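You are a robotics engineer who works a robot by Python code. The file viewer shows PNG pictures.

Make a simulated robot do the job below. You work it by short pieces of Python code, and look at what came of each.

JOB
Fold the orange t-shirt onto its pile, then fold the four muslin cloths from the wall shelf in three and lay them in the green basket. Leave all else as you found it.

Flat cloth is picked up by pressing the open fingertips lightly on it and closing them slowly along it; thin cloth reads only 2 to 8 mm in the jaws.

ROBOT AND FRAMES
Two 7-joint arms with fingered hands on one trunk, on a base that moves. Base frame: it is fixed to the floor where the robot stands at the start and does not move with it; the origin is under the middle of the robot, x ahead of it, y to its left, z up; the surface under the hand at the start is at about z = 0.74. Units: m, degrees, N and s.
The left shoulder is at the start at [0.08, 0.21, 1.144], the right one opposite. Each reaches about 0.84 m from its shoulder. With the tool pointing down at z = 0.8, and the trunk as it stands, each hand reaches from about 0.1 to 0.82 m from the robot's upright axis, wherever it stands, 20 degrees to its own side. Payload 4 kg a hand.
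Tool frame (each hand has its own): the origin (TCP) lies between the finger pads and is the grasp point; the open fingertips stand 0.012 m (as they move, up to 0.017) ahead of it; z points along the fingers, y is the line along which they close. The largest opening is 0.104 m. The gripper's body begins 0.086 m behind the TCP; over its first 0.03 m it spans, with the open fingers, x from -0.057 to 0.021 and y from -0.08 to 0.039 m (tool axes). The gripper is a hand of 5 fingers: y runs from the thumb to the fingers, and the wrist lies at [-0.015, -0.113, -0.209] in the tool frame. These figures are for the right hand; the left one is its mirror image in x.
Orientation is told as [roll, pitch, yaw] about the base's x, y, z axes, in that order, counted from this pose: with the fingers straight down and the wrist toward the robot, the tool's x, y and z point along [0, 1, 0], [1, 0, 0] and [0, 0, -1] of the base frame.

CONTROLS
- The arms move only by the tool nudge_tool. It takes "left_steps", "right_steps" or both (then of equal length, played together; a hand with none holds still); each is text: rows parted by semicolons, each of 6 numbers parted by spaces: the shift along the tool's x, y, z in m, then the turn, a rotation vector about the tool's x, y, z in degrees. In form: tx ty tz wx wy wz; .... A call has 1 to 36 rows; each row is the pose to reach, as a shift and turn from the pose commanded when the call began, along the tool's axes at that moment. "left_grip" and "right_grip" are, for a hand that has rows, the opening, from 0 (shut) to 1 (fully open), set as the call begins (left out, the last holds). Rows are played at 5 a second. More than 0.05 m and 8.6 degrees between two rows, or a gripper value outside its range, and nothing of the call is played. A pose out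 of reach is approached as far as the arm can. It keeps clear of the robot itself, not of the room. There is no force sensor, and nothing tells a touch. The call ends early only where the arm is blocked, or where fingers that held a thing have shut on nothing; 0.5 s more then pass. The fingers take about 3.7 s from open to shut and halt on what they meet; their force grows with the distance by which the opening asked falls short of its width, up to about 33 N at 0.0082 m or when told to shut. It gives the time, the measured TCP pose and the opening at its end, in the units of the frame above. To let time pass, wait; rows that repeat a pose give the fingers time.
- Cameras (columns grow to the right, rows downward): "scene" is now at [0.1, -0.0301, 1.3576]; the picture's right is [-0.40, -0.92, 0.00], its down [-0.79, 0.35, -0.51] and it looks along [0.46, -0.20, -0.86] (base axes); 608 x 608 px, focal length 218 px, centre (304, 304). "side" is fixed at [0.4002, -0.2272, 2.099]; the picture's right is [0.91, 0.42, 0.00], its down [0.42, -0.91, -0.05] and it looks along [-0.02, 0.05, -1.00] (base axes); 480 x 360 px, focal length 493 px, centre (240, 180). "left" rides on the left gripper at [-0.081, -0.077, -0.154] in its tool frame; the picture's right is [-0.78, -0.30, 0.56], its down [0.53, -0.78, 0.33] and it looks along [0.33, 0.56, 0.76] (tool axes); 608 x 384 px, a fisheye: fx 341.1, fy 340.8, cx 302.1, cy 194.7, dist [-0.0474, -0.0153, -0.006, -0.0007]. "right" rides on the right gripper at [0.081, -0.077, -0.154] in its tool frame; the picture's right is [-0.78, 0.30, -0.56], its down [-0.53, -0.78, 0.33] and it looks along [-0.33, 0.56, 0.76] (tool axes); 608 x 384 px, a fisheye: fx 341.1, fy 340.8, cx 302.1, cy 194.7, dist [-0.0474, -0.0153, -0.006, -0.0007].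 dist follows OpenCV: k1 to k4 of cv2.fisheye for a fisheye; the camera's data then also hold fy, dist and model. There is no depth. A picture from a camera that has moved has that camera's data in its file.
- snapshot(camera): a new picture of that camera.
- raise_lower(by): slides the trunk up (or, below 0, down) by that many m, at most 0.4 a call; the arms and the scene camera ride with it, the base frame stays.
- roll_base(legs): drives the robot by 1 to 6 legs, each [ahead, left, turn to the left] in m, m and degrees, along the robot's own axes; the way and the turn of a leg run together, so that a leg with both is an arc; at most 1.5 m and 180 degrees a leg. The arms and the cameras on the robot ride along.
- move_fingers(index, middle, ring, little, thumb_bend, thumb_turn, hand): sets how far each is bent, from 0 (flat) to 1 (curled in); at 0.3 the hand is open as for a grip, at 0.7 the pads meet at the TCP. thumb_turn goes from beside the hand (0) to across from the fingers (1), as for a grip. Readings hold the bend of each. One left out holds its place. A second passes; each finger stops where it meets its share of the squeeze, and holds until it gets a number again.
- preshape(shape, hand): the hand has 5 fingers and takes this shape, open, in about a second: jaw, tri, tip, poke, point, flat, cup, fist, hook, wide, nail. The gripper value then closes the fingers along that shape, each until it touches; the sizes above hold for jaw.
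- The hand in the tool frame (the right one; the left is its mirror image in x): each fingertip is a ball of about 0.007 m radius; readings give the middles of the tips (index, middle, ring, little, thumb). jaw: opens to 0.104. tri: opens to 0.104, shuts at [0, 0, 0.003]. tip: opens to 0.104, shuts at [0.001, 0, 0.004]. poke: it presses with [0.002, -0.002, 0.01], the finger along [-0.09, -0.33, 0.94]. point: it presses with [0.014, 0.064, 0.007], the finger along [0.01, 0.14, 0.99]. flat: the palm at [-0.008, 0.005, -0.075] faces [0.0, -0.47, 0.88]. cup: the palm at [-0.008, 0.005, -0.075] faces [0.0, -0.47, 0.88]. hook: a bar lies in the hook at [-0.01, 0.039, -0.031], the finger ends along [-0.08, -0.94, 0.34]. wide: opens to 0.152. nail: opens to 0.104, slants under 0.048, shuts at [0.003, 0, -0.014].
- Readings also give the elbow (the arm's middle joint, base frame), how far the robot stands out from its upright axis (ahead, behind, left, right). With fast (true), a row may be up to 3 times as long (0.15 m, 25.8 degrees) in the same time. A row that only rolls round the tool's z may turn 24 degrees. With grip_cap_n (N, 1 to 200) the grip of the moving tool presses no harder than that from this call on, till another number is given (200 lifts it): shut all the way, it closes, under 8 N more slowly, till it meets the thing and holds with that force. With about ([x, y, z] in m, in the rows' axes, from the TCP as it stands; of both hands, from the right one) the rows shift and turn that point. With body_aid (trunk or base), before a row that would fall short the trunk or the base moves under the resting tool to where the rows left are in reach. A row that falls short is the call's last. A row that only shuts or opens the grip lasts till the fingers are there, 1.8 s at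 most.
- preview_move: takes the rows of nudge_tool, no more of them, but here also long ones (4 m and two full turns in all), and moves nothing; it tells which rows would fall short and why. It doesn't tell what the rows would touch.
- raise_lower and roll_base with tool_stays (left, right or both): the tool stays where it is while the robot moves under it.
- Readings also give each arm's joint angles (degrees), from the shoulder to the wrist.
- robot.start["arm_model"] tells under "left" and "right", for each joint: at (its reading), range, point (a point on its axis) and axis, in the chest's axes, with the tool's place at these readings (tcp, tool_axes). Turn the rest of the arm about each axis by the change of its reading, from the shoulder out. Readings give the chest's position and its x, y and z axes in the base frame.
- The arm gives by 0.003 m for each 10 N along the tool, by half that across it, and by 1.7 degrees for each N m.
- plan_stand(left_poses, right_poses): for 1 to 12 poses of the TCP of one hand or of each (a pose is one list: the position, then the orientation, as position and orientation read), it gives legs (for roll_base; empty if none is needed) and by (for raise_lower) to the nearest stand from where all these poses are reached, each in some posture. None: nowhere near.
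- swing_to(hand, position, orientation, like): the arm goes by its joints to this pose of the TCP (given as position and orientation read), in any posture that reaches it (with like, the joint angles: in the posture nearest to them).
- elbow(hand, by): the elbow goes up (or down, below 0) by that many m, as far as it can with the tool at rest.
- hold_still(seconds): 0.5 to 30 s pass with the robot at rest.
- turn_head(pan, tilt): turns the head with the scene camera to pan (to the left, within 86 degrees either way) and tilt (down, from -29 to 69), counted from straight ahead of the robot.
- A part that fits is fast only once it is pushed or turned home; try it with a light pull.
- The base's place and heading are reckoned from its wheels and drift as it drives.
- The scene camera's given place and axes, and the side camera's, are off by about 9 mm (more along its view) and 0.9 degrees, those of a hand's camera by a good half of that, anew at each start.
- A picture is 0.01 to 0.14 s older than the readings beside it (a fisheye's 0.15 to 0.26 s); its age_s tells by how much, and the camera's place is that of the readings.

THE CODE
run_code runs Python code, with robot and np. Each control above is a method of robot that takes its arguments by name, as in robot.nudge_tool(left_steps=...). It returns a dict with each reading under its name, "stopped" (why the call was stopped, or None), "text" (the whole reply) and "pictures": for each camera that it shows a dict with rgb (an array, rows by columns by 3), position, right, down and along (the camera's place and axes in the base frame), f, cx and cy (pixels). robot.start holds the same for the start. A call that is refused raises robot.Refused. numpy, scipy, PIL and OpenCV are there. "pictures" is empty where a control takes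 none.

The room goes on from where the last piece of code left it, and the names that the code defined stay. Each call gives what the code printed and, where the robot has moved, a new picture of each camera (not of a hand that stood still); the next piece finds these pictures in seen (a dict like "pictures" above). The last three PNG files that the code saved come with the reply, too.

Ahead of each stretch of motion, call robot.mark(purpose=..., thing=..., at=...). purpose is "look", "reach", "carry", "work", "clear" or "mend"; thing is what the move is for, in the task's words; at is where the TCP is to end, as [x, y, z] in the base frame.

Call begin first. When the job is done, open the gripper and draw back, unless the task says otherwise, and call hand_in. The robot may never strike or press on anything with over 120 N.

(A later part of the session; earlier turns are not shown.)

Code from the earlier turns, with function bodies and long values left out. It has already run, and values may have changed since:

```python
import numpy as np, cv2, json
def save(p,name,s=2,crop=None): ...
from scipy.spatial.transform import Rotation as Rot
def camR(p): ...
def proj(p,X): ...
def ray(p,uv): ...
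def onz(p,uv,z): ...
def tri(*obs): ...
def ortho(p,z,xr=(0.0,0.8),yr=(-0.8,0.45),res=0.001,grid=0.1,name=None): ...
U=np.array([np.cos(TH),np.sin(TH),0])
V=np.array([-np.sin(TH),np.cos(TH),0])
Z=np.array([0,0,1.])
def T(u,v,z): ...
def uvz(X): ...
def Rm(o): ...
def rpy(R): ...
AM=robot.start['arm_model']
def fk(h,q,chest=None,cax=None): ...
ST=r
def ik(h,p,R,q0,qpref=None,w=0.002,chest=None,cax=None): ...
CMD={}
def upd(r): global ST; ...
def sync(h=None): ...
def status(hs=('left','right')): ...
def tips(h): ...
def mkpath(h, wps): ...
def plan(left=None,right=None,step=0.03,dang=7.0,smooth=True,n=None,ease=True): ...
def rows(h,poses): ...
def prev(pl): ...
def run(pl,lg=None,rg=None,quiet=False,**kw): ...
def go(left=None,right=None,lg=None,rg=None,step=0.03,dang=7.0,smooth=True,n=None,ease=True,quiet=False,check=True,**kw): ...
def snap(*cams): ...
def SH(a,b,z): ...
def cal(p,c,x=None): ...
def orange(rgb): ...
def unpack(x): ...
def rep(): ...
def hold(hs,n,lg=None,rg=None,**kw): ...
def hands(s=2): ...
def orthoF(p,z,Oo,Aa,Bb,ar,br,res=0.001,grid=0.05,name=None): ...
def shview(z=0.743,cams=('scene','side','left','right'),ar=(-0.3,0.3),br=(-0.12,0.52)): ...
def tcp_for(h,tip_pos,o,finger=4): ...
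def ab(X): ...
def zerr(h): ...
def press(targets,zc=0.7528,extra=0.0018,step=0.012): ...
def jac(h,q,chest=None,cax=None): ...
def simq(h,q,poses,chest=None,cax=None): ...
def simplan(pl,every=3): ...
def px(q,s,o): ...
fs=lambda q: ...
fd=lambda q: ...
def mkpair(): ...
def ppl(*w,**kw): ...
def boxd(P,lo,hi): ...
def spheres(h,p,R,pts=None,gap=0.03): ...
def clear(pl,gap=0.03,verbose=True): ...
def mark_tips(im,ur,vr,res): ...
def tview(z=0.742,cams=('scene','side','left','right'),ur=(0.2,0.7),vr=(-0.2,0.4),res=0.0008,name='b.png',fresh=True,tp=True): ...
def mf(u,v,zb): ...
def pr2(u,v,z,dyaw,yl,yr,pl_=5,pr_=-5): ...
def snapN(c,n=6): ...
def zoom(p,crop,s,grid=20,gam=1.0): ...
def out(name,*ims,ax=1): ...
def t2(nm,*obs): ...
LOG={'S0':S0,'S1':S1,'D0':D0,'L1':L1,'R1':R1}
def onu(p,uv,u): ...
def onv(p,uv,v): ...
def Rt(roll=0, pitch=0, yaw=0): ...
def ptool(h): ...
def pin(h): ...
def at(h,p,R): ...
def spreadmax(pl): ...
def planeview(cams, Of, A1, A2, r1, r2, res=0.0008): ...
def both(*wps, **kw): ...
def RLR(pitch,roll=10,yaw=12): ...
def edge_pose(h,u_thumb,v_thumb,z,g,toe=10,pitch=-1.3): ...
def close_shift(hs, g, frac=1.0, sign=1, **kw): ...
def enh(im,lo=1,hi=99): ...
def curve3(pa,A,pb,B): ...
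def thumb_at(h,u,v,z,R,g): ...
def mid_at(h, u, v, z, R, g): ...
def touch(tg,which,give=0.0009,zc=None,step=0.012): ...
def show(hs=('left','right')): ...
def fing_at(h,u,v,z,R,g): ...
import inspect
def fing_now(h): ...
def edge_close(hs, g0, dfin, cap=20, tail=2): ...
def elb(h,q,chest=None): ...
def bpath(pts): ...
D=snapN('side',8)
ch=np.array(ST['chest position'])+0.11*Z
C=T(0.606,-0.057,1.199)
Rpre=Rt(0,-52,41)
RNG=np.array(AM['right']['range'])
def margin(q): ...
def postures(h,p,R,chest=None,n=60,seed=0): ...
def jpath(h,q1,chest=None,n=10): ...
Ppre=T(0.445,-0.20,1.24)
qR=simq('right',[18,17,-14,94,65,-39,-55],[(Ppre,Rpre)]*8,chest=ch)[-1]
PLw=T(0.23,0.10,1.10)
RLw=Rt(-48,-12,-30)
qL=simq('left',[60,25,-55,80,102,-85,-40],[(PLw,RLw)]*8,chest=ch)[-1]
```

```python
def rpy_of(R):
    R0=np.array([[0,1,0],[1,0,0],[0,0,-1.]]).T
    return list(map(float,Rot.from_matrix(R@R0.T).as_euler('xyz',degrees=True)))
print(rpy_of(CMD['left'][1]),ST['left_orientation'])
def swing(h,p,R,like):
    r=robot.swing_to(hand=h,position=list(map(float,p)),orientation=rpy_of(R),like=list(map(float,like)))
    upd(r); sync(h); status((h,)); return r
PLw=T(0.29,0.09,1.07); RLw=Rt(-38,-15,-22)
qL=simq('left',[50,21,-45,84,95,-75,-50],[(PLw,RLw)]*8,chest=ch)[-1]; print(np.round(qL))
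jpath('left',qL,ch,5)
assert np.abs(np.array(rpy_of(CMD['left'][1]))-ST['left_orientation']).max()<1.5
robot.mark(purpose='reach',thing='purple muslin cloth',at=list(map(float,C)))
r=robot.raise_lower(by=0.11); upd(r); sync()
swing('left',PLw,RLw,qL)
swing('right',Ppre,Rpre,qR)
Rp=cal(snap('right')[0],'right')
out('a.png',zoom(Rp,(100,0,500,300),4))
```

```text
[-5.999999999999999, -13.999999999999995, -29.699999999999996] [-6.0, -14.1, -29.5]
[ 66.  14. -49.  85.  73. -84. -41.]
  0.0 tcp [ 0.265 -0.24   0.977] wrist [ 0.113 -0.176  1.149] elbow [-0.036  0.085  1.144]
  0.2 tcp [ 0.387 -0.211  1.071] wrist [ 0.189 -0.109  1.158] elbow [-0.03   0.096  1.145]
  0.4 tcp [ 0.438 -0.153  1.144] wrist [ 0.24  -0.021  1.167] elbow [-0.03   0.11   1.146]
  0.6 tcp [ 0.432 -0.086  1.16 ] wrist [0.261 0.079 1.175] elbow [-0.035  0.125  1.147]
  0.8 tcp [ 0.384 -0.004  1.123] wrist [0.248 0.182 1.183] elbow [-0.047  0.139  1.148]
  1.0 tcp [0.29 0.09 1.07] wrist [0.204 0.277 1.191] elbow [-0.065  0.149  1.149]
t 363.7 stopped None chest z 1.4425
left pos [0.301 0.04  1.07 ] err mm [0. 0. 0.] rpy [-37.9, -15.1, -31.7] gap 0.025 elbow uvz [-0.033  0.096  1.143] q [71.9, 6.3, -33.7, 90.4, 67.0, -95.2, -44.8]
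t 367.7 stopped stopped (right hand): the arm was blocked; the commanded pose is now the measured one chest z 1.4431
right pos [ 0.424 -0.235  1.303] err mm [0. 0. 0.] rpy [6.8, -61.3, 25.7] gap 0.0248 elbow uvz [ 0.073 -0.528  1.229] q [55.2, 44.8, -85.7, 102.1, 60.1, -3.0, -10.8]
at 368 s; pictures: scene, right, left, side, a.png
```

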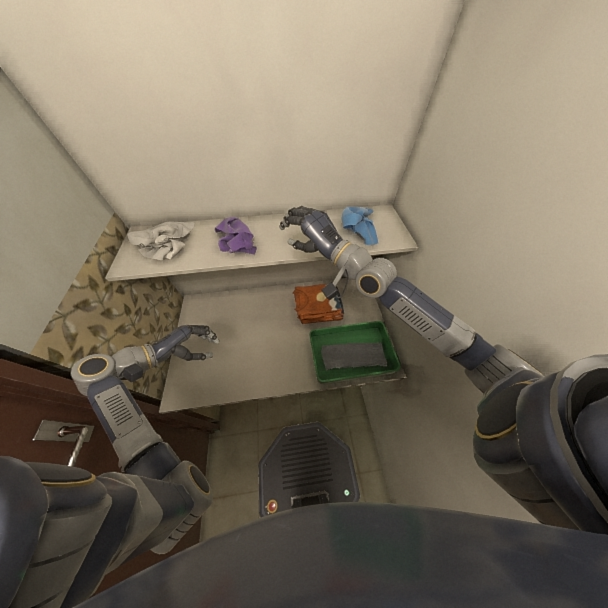

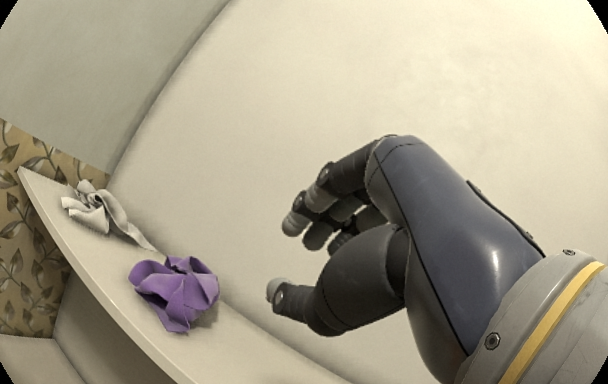

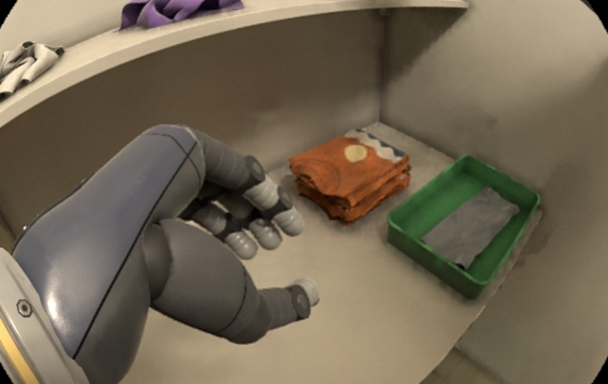

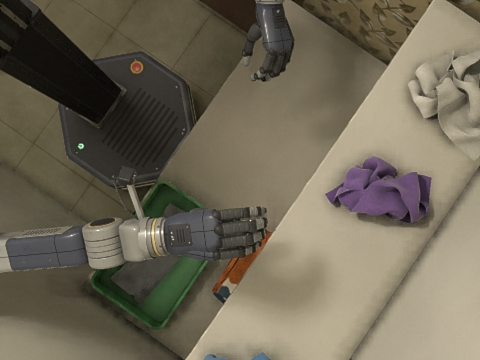

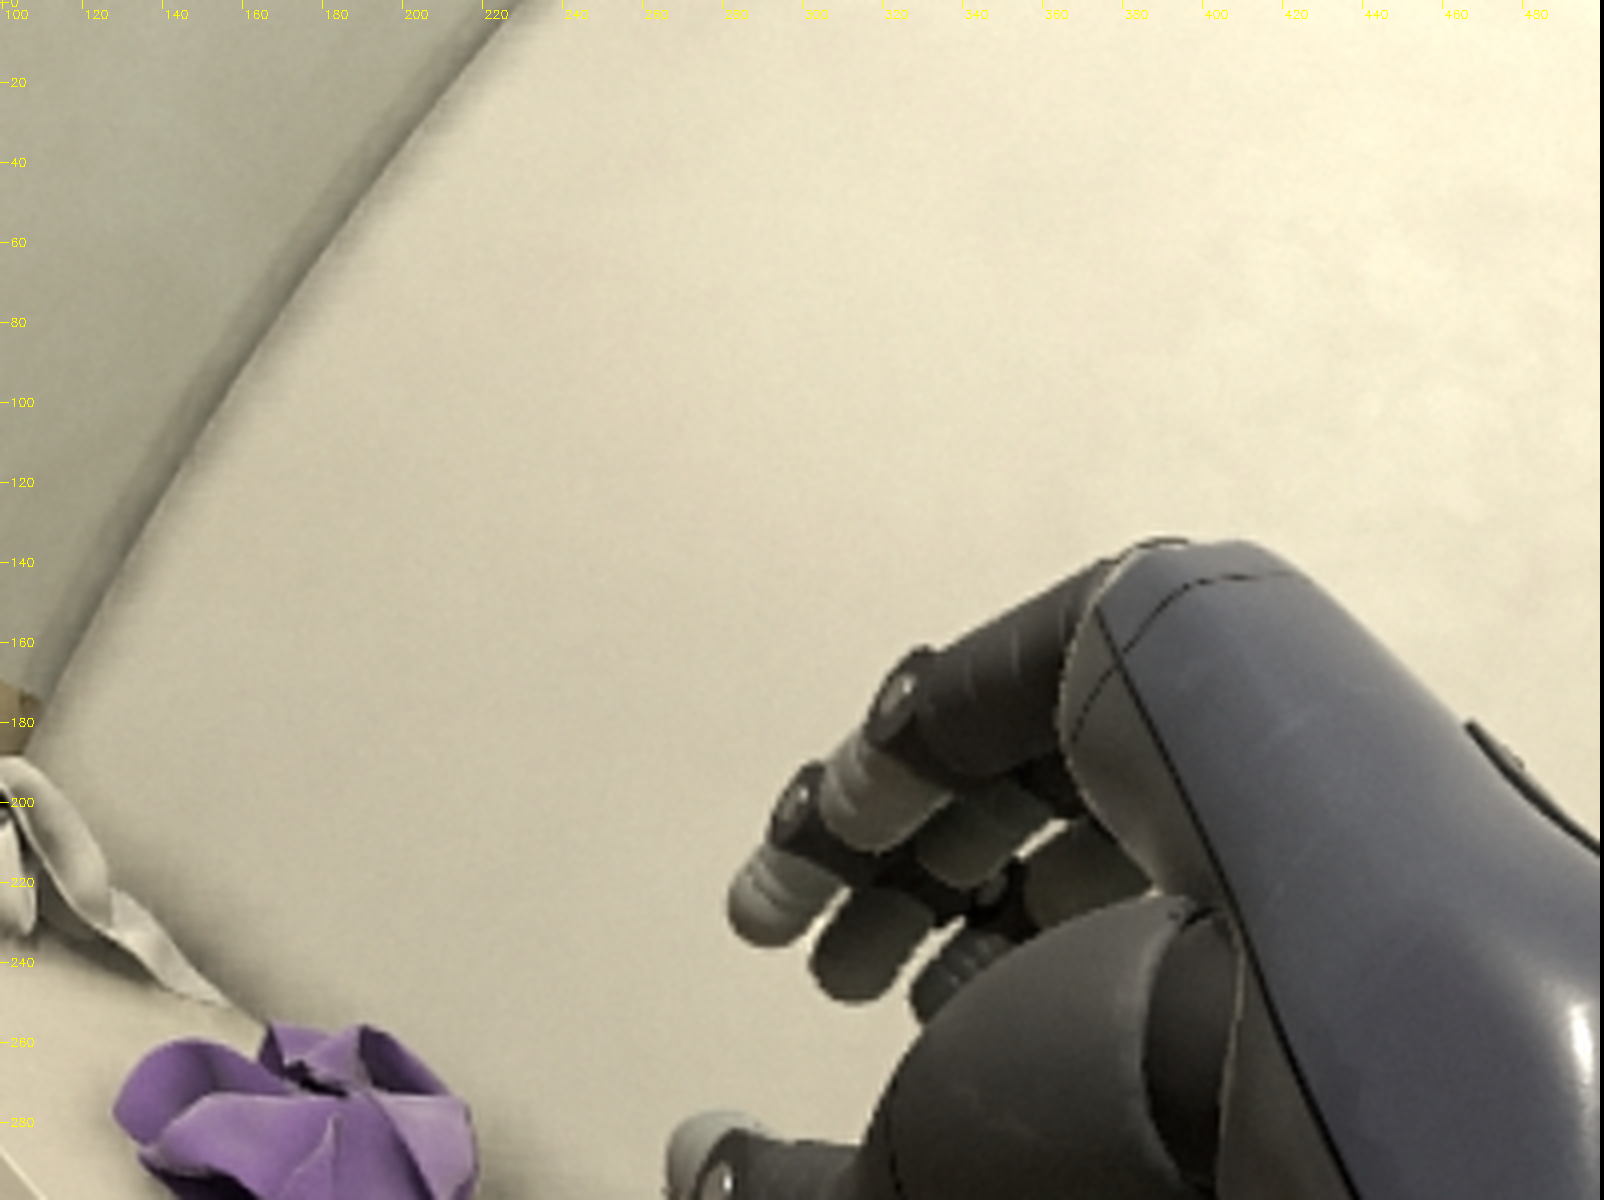

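```python
print(ST['text'][:900])
for q in postures('right',*CMD['right'],None,100)[:14]: print(np.round(q),round(margin(q)),elb('right',q))
```

```text
time_s: 367.7
left_position: [0.3015, 0.0402, 1.0698]
left_orientation: [-37.9, -15.1, -31.7]
left_finger_gap: 0.025
left_shape: jaw
left_bend: [0.6, 0.6, 0.6, 0.6, 0.6, 1.0]
left_fingertips: [[-0.0059, 0.0192, 0.0035], [0.0112, 0.0192, 0.0038], [0.027, 0.021, 0.001], [0.0421, 0.022, -0.0123], [0.0002, -0.0207, 0.0029]]
left_joint angles: [72.0, 6.1, -33.6, 90.4, 66.9, -95.4, -45.1]
left_elbow: [-0.017, 0.099, 1.143]
right_position: [0.4243, -0.2348, 1.3029]
right_orientation: [6.8, -61.3, 25.7]
right_finger_gap: 0.0248
right_shape: jaw
right_bend: [0.6, 0.61, 0.6, 0.6, 0.6, 1.0]
right_fingertips: [[0.0061, 0.02, 0.0038], [-0.0114, 0.0192, 0.0043], [-0.0271, 0.0191, -0.0003], [-0.0432, 0.0235, -0.013], [0.0, -0.0217, 0.0033]]
right_joint angles: [55.2, 44.8, -85.7, 102.1, 60.1, -3.0, -10.8]
right_elbow: [-0.017, -0.533, 1.229]
trunk travel left (down, up): [-0.818, 0.022]
robot x, y, hea
[ 55.  48. -88. 102. -20.  -1.  72.] 45 [ 0.081 -0.537  1.243]
[ 55.  47. -87. 102.  25.  -1.  26.] 45 [ 0.079 -0.534  1.238]
[ 55.  49. -89. 102. -53.  -2. 106.] 45 [ 0.083 -0.541  1.248]
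[ 55.  44. -85. 102.  70.  -4. -21.] 45 [ 0.073 -0.524  1.227]
[ 55.  53. -92. 102. 106.   5. -50.] 45 [ 0.09  -0.55   1.262]
[ 50.  31. -70. 102.  79. -17. -41.] 45 [ 0.052 -0.469  1.183]
[ 28.  18. -37. 102.  74. -32. -50.] 45 [ 0.035 -0.39   1.154]
[ 13.  16. -18. 102.  72. -37. -53.] 45 [ 0.032 -0.363  1.15 ]
[   4.   15.   -8.  102. -109.   39.  126.] 45 [ 0.031 -0.35   1.149]
[ -1.  15.  -2. 102.  71. -40. -55.] 45 [ 0.031 -0.342  1.149]
[ -16.   16.   15.  102. -111.   44.  123.] 45 [ 0.03  -0.321  1.149]
[ -49.   24.   58.  102. -118.   57.  116.] 45 [ 0.034 -0.245  1.166]
[-23.  16.  24. 102.  68. -46. -58.] 45 [ 0.03  -0.309  1.15 ]
[-56.  32.  71. 102.  58. -64. -69.] 45 [ 0.041 -0.206  1.185]
at 368 s; pictures: none, as the robot has not moved
```

```python
robot.mark(purpose='mend',thing='right elbow clear of the wall',at=list(map(float,CMD['right'][0])))
r=robot.elbow(hand='right',by=-0.07); upd(r); status(('right',)); sync('right')
Rp=cal(snapN('right',4),'right'); LOG['R2']=Rp
out('a.png',zoom(Rp,(110,240,240,345),9,gam=0.8),zoom(Rp,(50,165,175,265),5))
```

```text
t 369.2 stopped None chest z 1.4436
right pos [ 0.424 -0.234  1.303] err mm [-0.1  0.6 -0.1] rpy [6.7, -61.3, 25.8] gap 0.0248 elbow uvz [ 0.039 -0.426  1.163] q [41.4, 23.0, -55.2, 102.0, 76.2, -25.4, -46.4]
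at 369 s; pictures: scene, side, a.png
```

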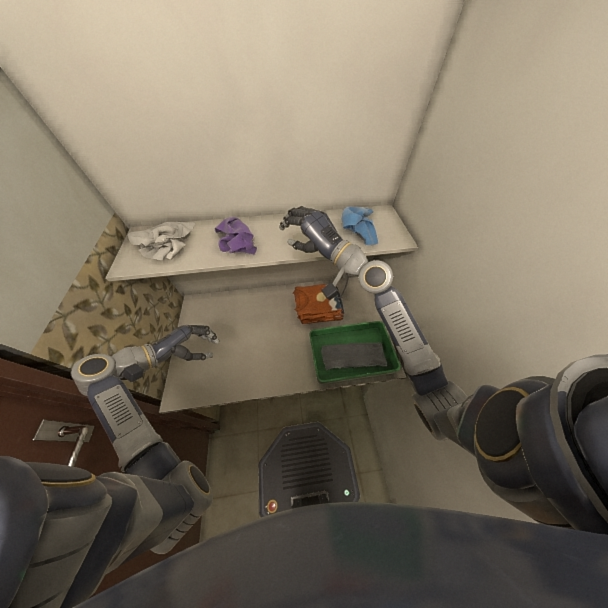

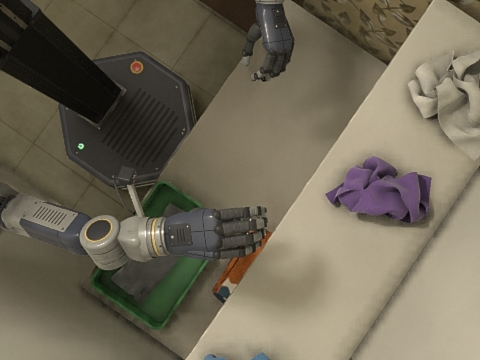

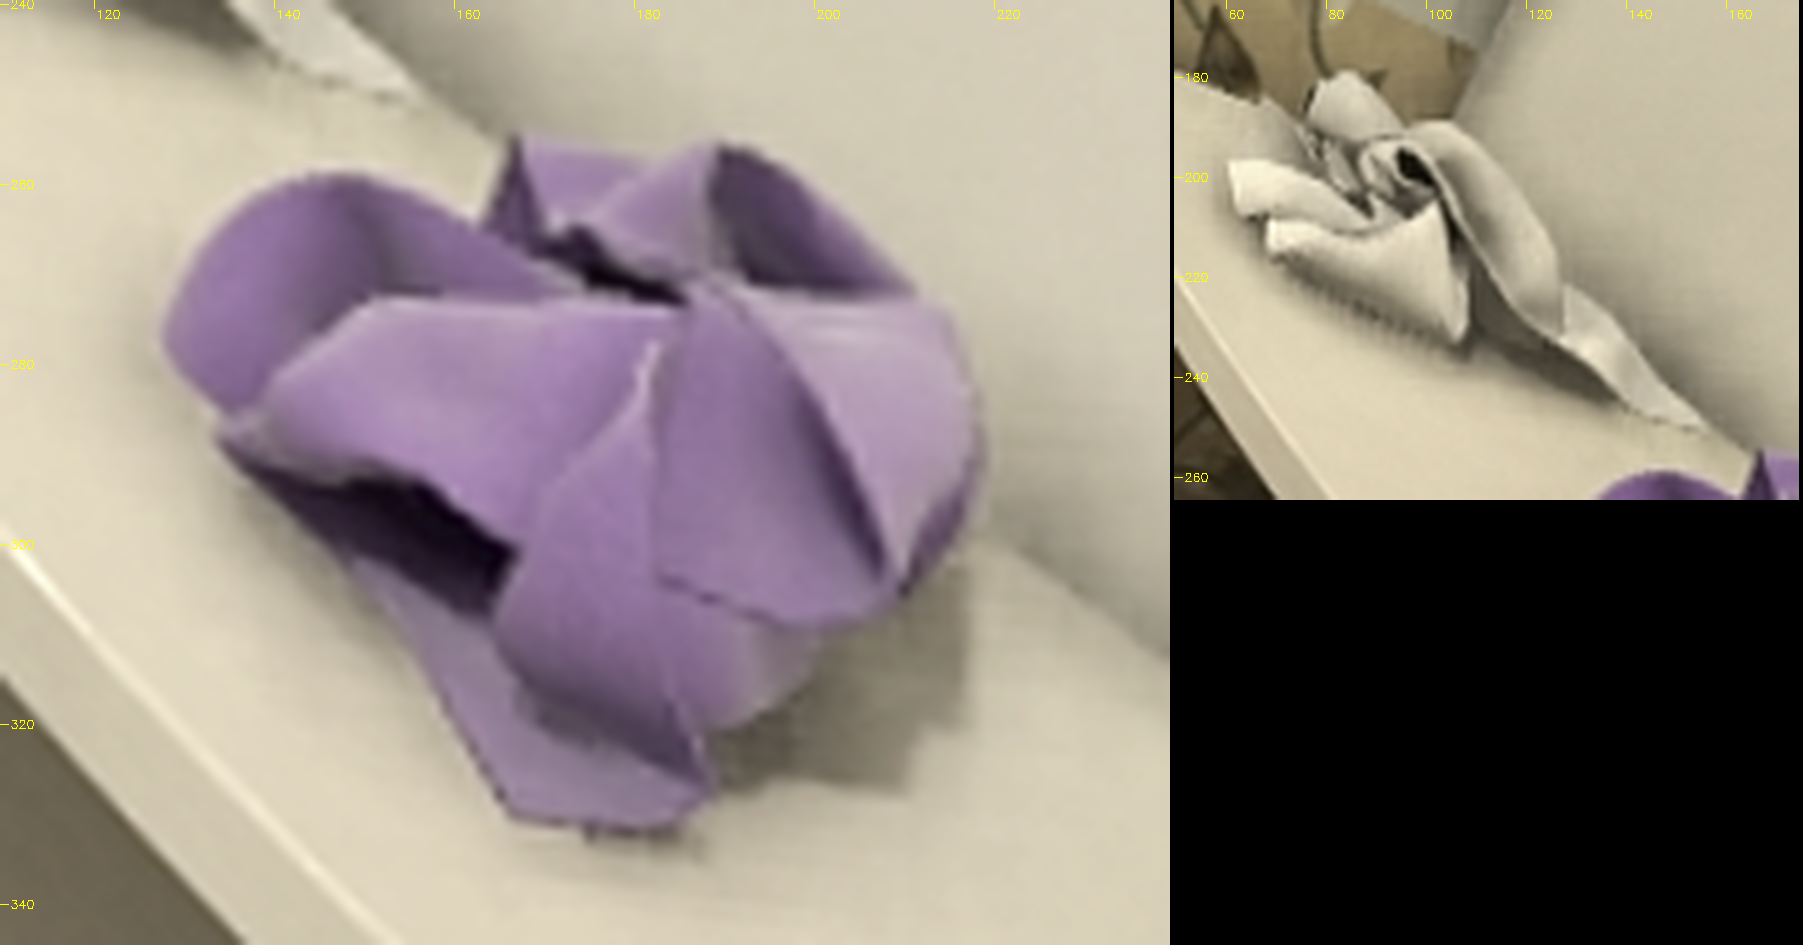

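```python
Dc=cal(D,'side'); Sc=cal(snapN('scene',6),'scene')
t2('corner',(Rp,(182.5,303.7)),(Dc,(350,211)))
t2('frontcorner',(Rp,(166,330.3)),(Dc,(324.5,193.5)))
t2('edge1',(Rp,(200,309)),(Dc,(372,214.5)))
t2('edge1b',(Rp,(207,305)),(Dc,(386,211)))
t2('edge2',(Rp,(186,274)),(Dc,(368,185)))
t2('edge2m',(Rp,(182.5,290)),(Dc,(360,196)))
t2('ridge',(Rp,(188,271)),(Dc,(378,181)))
t2('underedge',(Rp,(190,320)),(Dc,(347,205)))
t2('underfront',(Rp,(164.5,308)),(Dc,(338,190)))
for z in (1.17,1.18,1.19,1.2):
    print(z,[np.round(proj(Dc,onz(Rp,p,z)),0) for p in ((184,316),(190,320),(199,315),(187,327))])
out('a.png',zoom(Sc,(205,210,270,262),14),zoom(Dc,(318,170,400,226),13))
```

```text
corner [ 0.603 -0.042  1.178] [14.9 14.9]
frontcorner [ 0.555 -0.051  1.158] [1.3 1.3]
edge1 [ 0.648 -0.031  1.167] [5.4 5.4]
edge1b [ 0.67  -0.018  1.168] [2.4 2.4]
edge2 [ 0.608 -0.003  1.206] [3.7 3.7]
edge2m [ 0.607 -0.019  1.188] [4. 4.]
ridge [0.621 0.009 1.206] [7.9 7.9]
underedge [ 0.601 -0.046  1.165] [1.4 1.4]
underfront [ 0.569 -0.031  1.171] [3.5 3.5]
1.17 [array([343., 199.]), array([341., 203.]), array([356., 208.]), array([329., 202.])]
1.18 [array([330., 198.]), array([329., 201.]), array([343., 206.]), array([318., 201.])]
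1.19 [array([318., 196.]), array([317., 200.]), array([330., 205.]), array([306., 199.])]
1.2 [array([305., 195.]), array([304., 199.]), array([316., 203.]), array([294., 198.])]
at 369 s; pictures: a.png
```

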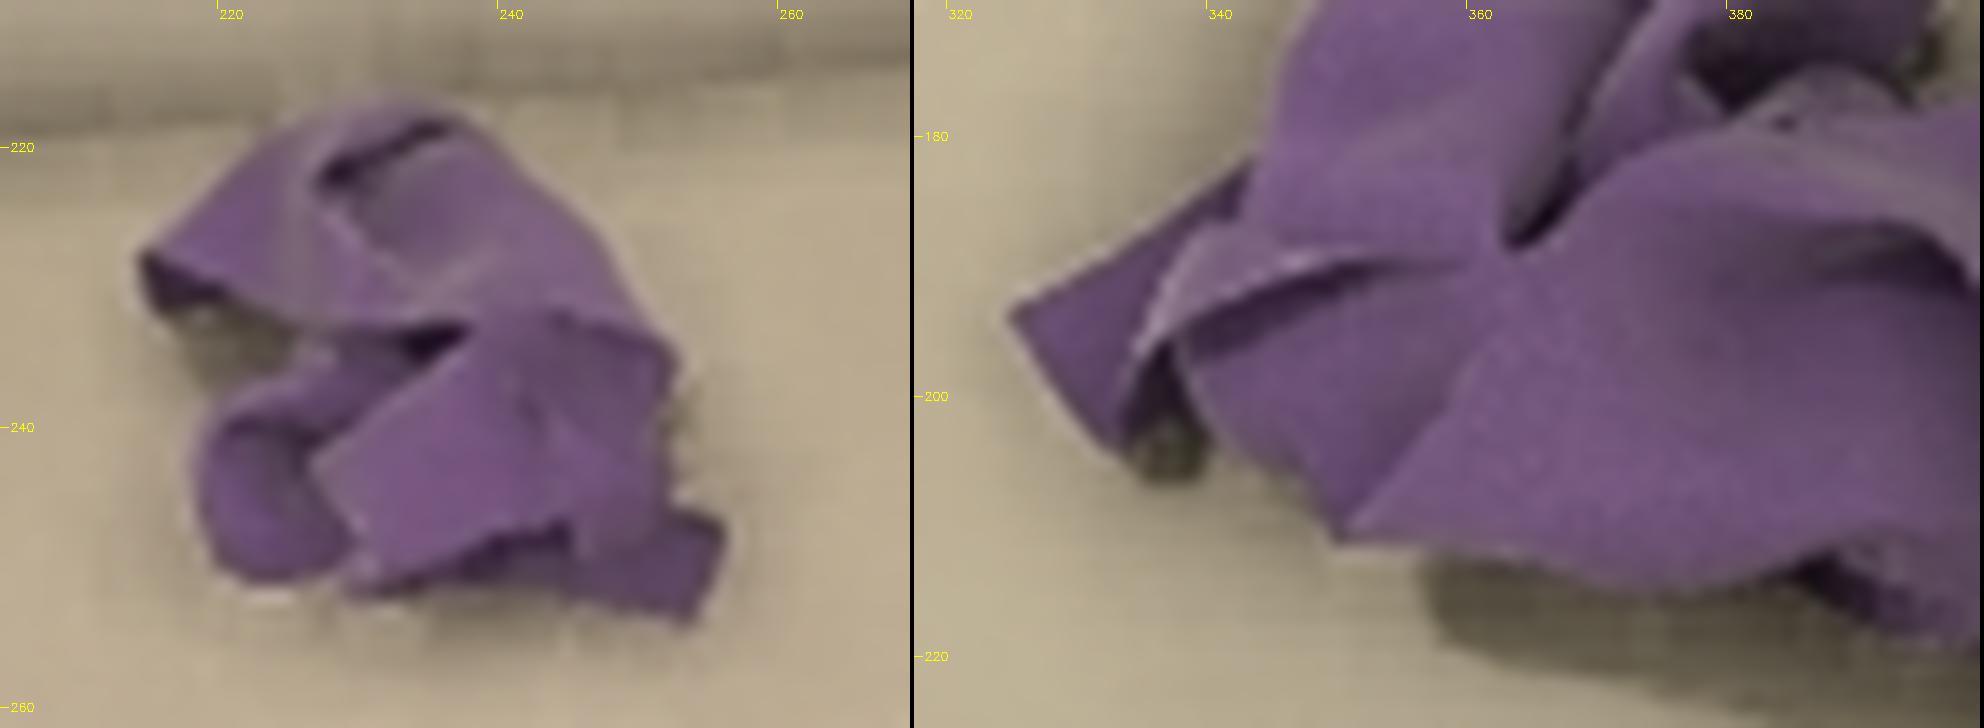

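```python
t2('corner',(Rp,(208.8,303.5)),(Dc,(350,211)),(Sc,(253,235)))
t2('corner',(Rp,(208.8,303.5)),(Dc,(350,211)))
t2('e_left',(Rp,(190,273)),(Dc,(364,189)))
t2('e_left',(Rp,(200,284)),(Dc,(357.5,200)))
t2('e_right',(Rp,(218,287)),(Dc,(372,214.5)))
t2('e_right',(Rp,(214,274)),(Dc,(390,210)))
t2('corner3',(Rp,(182.5,303.7)),(Dc,(338.5,196)))
t2('c3 edge',(Rp,(200,309)),(Dc,(348,206)))
for z in (1.17,1.18,1.19,1.2):
    print(z,[np.round(proj(Dc,onz(Rp,p,z)),0) for p in ((182.5,303.7),(200,309),(207,305),(187,327))])
```

```text
corner [ 0.606 -0.056  1.196] [2.4 1.  1.4]
corner [ 0.606 -0.055  1.195] [1.6 1.6]
e_left [ 0.604 -0.013  1.212] [1.7 1.7]
e_left [ 0.605 -0.034  1.208] [0.5 0.5]
e_right [ 0.64  -0.04   1.208] [2. 2.]
e_right [ 0.661 -0.015  1.213] [2.1 2.1]
corner3 [ 0.575 -0.043  1.187] [1.6 1.6]
c3 edge [ 0.601 -0.05   1.184] [0.2 0.2]
1.17 [array([361., 196.]), array([368., 208.]), array([383., 213.]), array([329., 202.])]
1.18 [array([348., 195.]), array([354., 207.]), array([368., 211.]), array([318., 201.])]
1.19 [array([334., 194.]), array([340., 205.]), array([353., 209.]), array([306., 199.])]
1.2 [array([320., 193.]), array([326., 203.]), array([338., 207.]), array([294., 198.])]
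at 369 s; pictures: none, as the robot has not moved
```

```python
robot.mark(purpose='reach',thing='purple muslin cloth',at=list(map(float,T(0.618,-0.036,1.205))))
Rg=Rt(0,-58,48)
a=np.cos(np.radians(48))*U+np.sin(np.radians(48))*V
th=T(0.612,-0.056,1.192)-0.05*a
tgt=thumb_at('right',*uvz(th),Rg,0.3)
print(uvz(tgt[0]))
pl=plan(right=[(T(0.52,-0.135,1.245),Rt(2,-59,44)),tgt],step=0.025)
prev(pl); clear(pl)
fin=thumb_at('right',0.62,-0.036,1.196,Rg,0.3)
pl2=plan(right=[(T(0.52,-0.135,1.245),Rt(2,-59,44)),tgt,fin],step=0.025); prev(pl2); clear(pl2)
```

```text
[ 0.585 -0.086  1.213]
preview 9 rows: every row is in reach
right end q [  7.  42. -35.  53. 123. -29. -99.] joint margin 41 (j5,row 8)
{'shelf': (0.03, 'right', 'thumb', 8)}
preview 12 rows: every row is in reach
right end q [  -7.   53.  -25.   33.  132.  -30. -113.] joint margin 31 (j4,row 11)
{'shelf': (0.024, 'right', 'wrist', 11)}
at 369 s; pictures: scene, side
```

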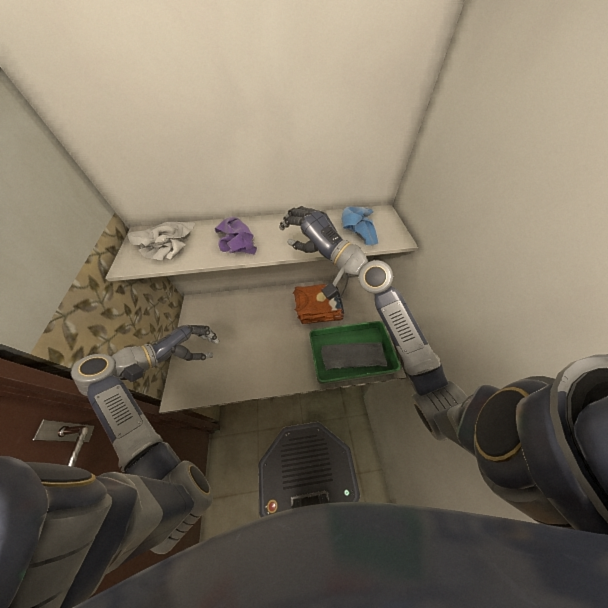

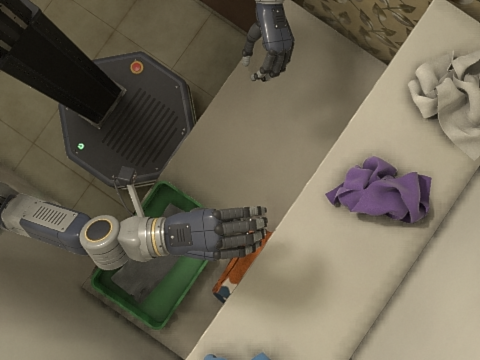

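```python
tgt=thumb_at('right',0.603,-0.097,1.193,Rg,0.3)
pl=plan(right=[(T(0.53,-0.145,1.245),Rt(2,-59,44)),tgt],step=0.025)
clear(pl)
r=run(pl,rg=0.3); show(('right',))
Rp=cal(snapN('right',4),'right'); LOG['R3']=Rp
print(proj(Rp,T(0.606,-0.056,1.196)))
out('a.png',zoom(Rp,(130,170,370,360),6,gam=0.8))
```

```text
right end q [   5.   47.  -31.   45.  127.  -32. -104.] joint margin 37 (j5,row 8)
{'shelf': (0.031, 'right', 'wrist', 8)}
t 372.1 stopped None chest z 1.4436
right pos [ 0.585 -0.193  1.215] err mm [-0.4 -2.   0.8] rpy [-0.4, -58.2, 38.5] gap 0.0299 elbow uvz [ 0.172 -0.368  1.221] q [4.1, 45.6, -29.0, 46.2, 123.3, -32.6, -102.3]
right gap 0.0299 zerr 0.0008 [[0.6161, -0.0761, 1.2325], [0.6279, -0.0877, 1.2317], [0.6379, -0.1006, 1.2347], [0.6433, -0.1175, 1.2418], [0.603, -0.0991, 1.1928]]
[230.617 245.768]
at 372 s; pictures: scene, right, side, a.png
```

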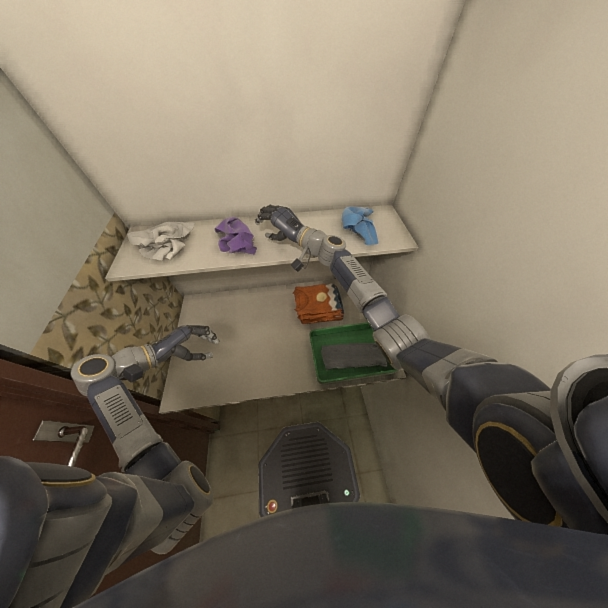

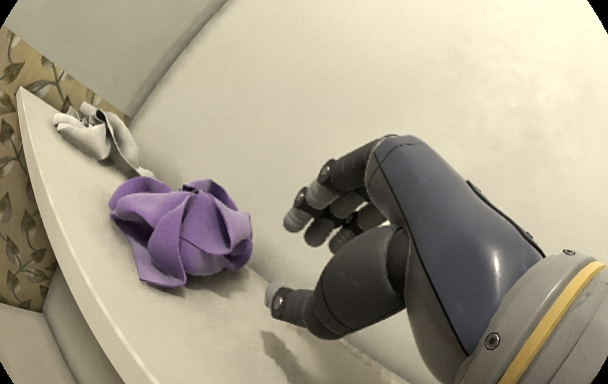

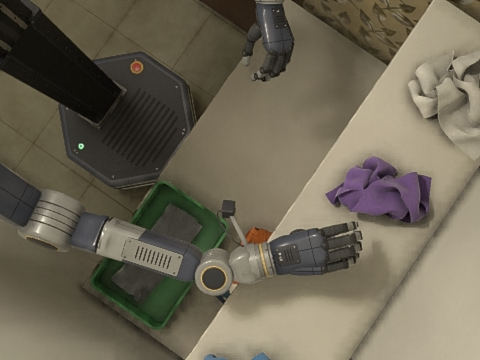

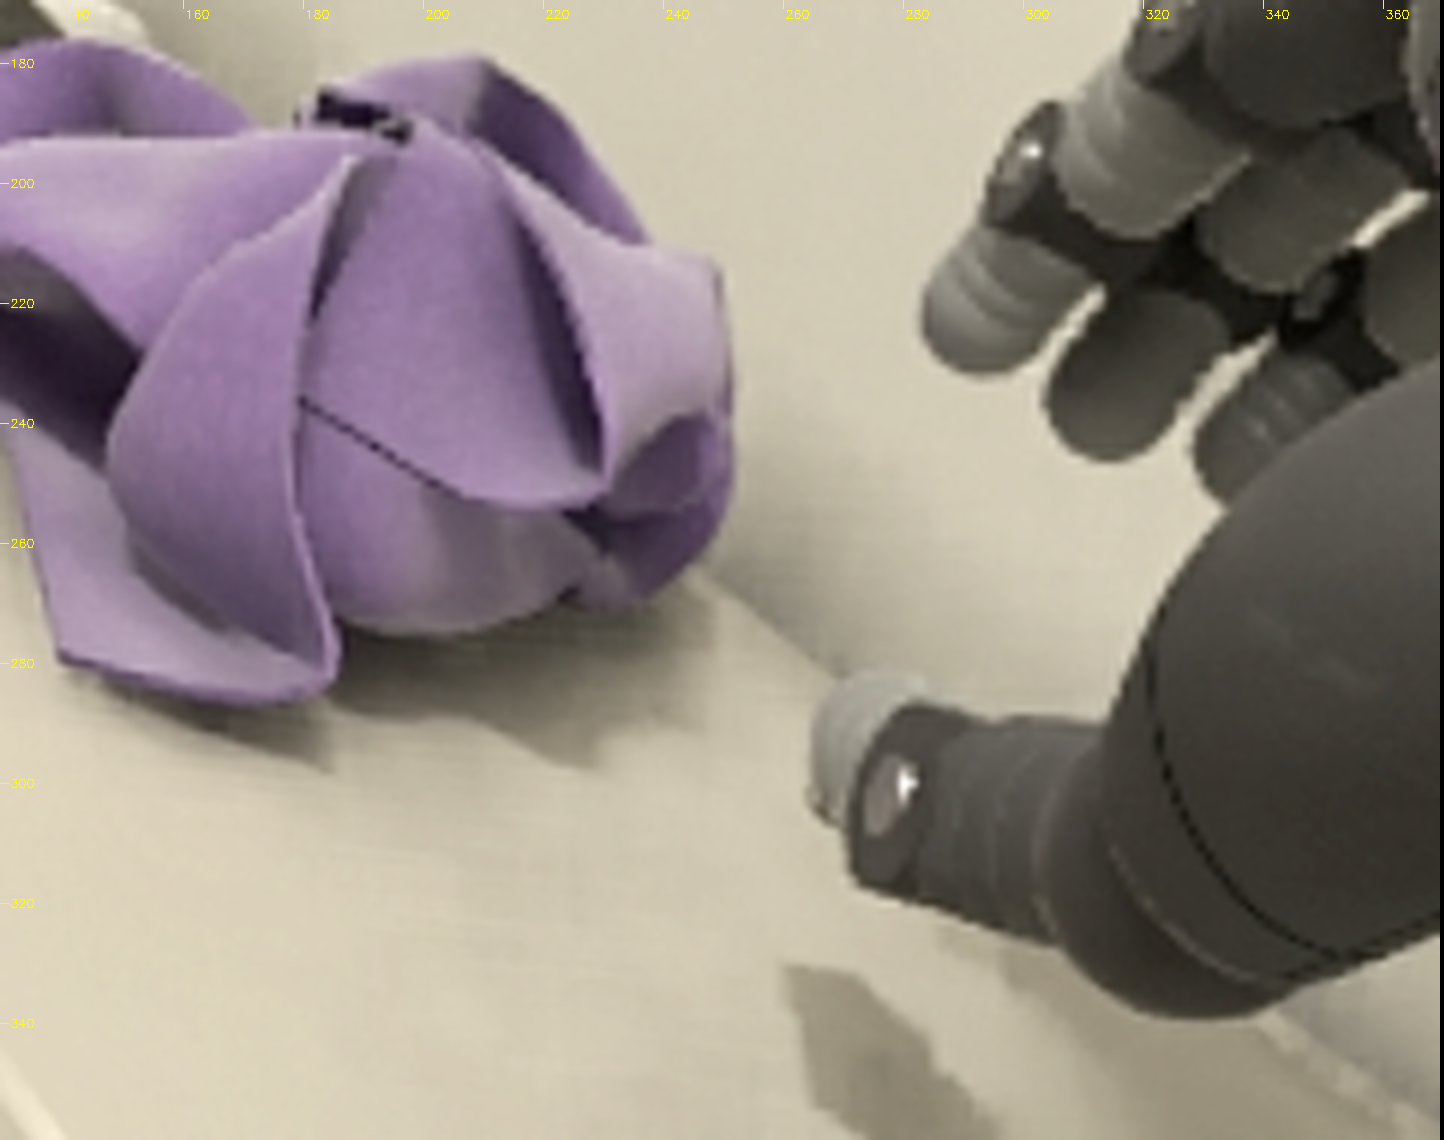

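```python
R2,R3=LOG['R2'],LOG['R3']
t2('F',(R3,(139,279)),(R2,(166,330.3)),(Dc,(324.5,193.5)))
t2('curl',(R3,(184.5,281)),(R2,(188.3,326.5)))
t2('curl low',(R3,(172,287)),(R2,(182,331.5)))
t2('fold front',(R3,(147.5,244)),(R2,(164.5,308)))
for p in ((139,279),(150,283),(165,286),(135,260),(131,243),(152,265),(165,274),(147,250)):
    print(p,uvz(onz(R3,p,1.1645)))
im=planeview([R3,R2,Dc],T(0,0,1.164),U,V,(0.49,0.65),(-0.11,0.06),0.0003)
print(type(im))
from PIL import Image
try:
    out('a.png',*im) if isinstance(im,list) else out('a.png',im)
except Exception as e: print(e)
```

```text
F [ 0.555 -0.051  1.158] [0.8 1.6 1.1]
curl [ 0.586 -0.054  1.164] [0.7 0.7]
curl low [ 0.579 -0.054  1.158] [1.2 1.2]
fold front [ 0.576 -0.022  1.168] [0.5 0.5]
(139, 279) [ 0.546 -0.06   1.165]
(150, 283) [ 0.552 -0.062  1.165]
(165, 286) [ 0.563 -0.063  1.165]
(135, 260) [ 0.556 -0.041  1.165]
(131, 243) [ 0.565 -0.02   1.165]
(152, 265) [ 0.568 -0.042  1.165]
(165, 274) [ 0.574 -0.05   1.165]
(147, 250) [ 0.577 -0.023  1.165]
<class 'list'>
at 372 s; pictures: a.png
```

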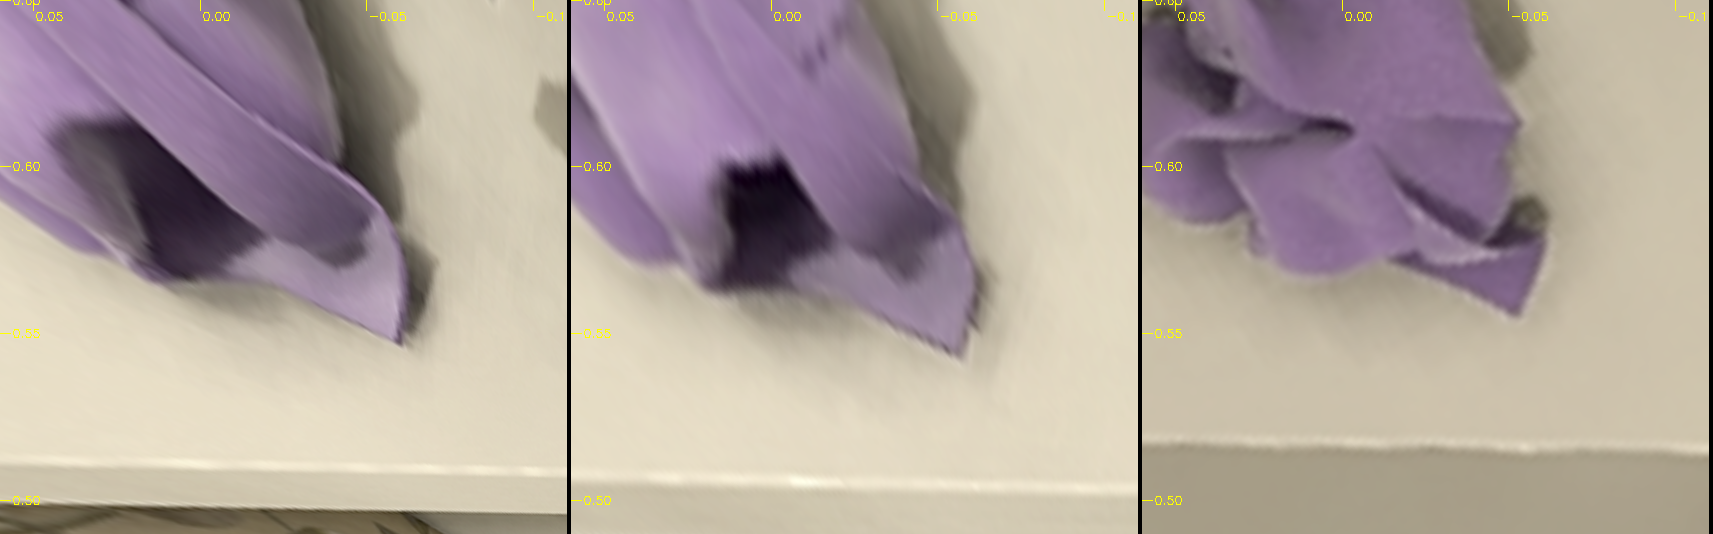

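```python
robot.mark(purpose='work',thing='purple muslin cloth',at=list(map(float,T(0.53,-0.055,1.19))))
Rd=Rt(0,-52,28)
pl=plan(right=[thumb_at('right',0.567,-0.078,1.188,Rt(0,-55,36),0.42),thumb_at('right',0.5635,-0.049,1.177,Rd,0.42),thumb_at('right',0.5665,-0.046,1.1682,Rd,0.42)],step=0.014)
prev(pl); clear(pl)
r=run(pl,rg=0.42); show(('right',))
Rp=cal(snapN('right',3),'right')
out('a.png',zoom(Rp,(170,190,410,380),5,gam=0.8))
```

```text
preview 7 rows: every row is in reach
right end q [  9.  52. -75.  62. 126.  22. -75.] joint margin 34 (j5,row 5)
{'shelf': (0.018, 'right', 'thumb', 6)}
t 374.2 stopped None chest z 1.4439
right pos [ 0.565 -0.138  1.194] err mm [-0.2 -1.8  1.1] rpy [0.3, -52.4, 18.0] gap 0.0423 elbow uvz [ 0.19  -0.399  1.246] q [9.2, 49.9, -72.2, 62.6, 124.9, 21.1, -76.8]
right gap 0.0423 zerr 0.0011 [[0.5957, -0.0254, 1.2149], [0.6049, -0.04, 1.2148], [0.6093, -0.0564, 1.2176], [0.6088, -0.0737, 1.2265], [0.5676, -0.0471, 1.1692]]
at 374 s; pictures: scene, right, side, a.png
```

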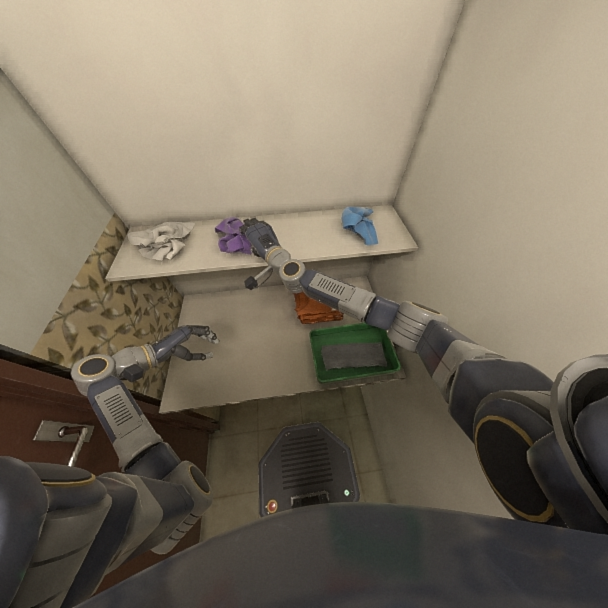

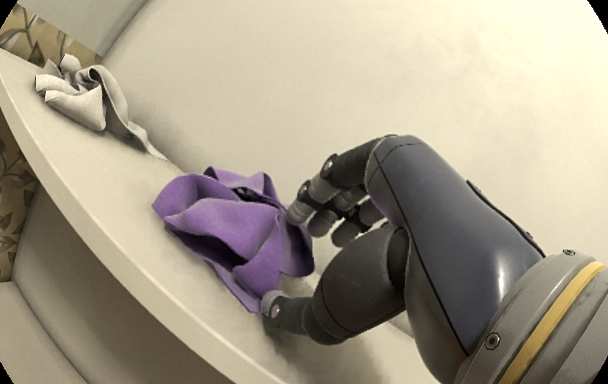

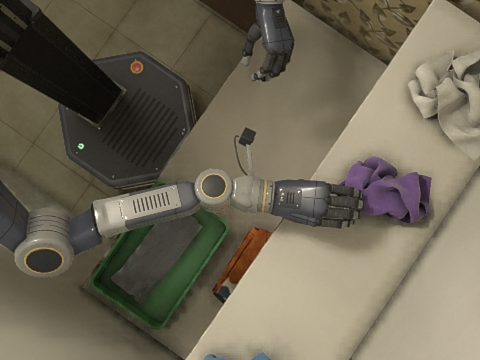

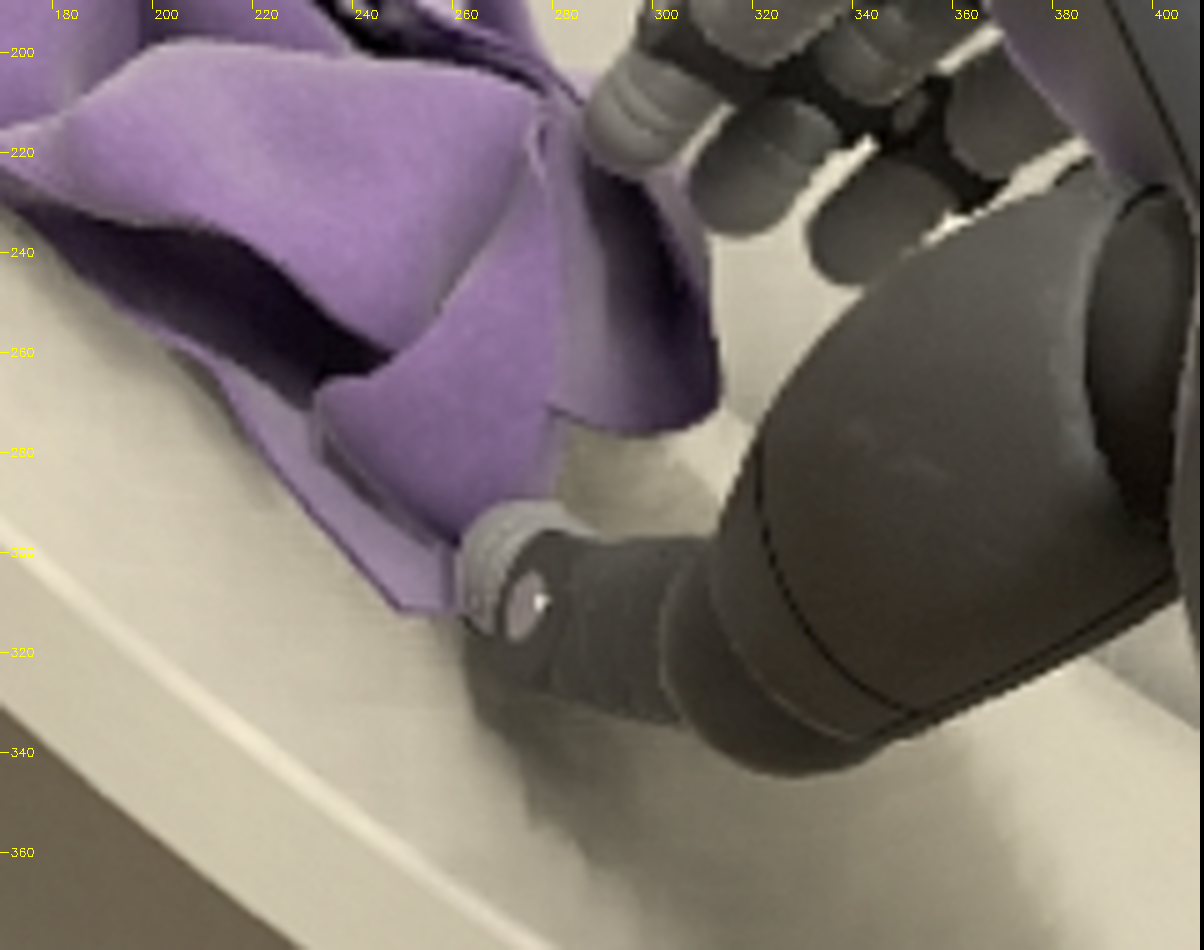

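```python
t=np.array(tips('right'))
print('thumb px',proj(Rp,t[4]),'bottom',proj(Rp,t[4]-0.007*Z),'index',proj(Rp,t[0]))
for z in (1.158,1.161,1.164): print(z,uvz(onz(Rp,(249,312),z)),uvz(onz(Rp,(226,284),z)),uvz(onz(Rp,(260,312.5),z)))
t2('F',(Rp,(249,312)),(R3,(139,279)),(R2,(166,330.3)))
print(ST['right_bend'],ST['right_fingertips'])
```

```text
thumb px [273.561 298.316] bottom [266.645 307.797] index [295.988 208.262]
1.158 [ 0.558 -0.041  1.158] [ 0.57  -0.02   1.158] [ 0.566 -0.046  1.158]
1.161 [ 0.55  -0.042  1.161] [ 0.563 -0.022  1.161] [ 0.559 -0.046  1.161]
1.164 [ 0.543 -0.042  1.164] [ 0.555 -0.023  1.164] [ 0.552 -0.046  1.164]
F [ 0.566 -0.041  1.153] [1.7 0.6 1.9]
[0.53, 0.53, 0.53, 0.53, 0.54, 1.0] [[0.0063, 0.0288, 0.0037], [-0.011, 0.0296, 0.0047], [-0.0275, 0.0295, -0.0001], [-0.0425, 0.0314, -0.0123], [0.0001, -0.0287, 0.0038]]
at 374 s; pictures: none, as the robot has not moved
```

```python
W=[(0.566,-0.045,1.1725),(0.5655,-0.040,1.1715),(0.566,-0.039,1.1668),(0.566,-0.039,1.1668),(0.558,-0.040,1.1668),(0.548,-0.042,1.1668),(0.538,-0.044,1.1668),(0.528,-0.046,1.1668),(0.520,-0.047,1.1668)]
pl={'right':[thumb_at('right',*w,Rd,0.42) for w in W]}
r=run(pl); show(('right',))
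Rp=cal(snapN('right',3),'right')
out('a.png',zoom(Rp,(150,170,410,380),5,gam=0.8))
```

```text
t 376.4 stopped None chest z 1.4439
right pos [ 0.519 -0.131  1.194] err mm [-0.7 -1.6  2. ] rpy [0.3, -52.4, 18.0] gap 0.0432 elbow uvz [ 0.168 -0.418  1.23 ] q [15.2, 45.3, -77.3, 74.3, 130.4, 26.6, -85.7]
right gap 0.0432 zerr 0.0020 [[0.5487, -0.0262, 1.2144], [0.5579, -0.0409, 1.2143], [0.5622, -0.0573, 1.2171], [0.5618, -0.0745, 1.226], [0.5206, -0.0479, 1.1687]]
at 376 s; pictures: scene, right, side, a.png
```

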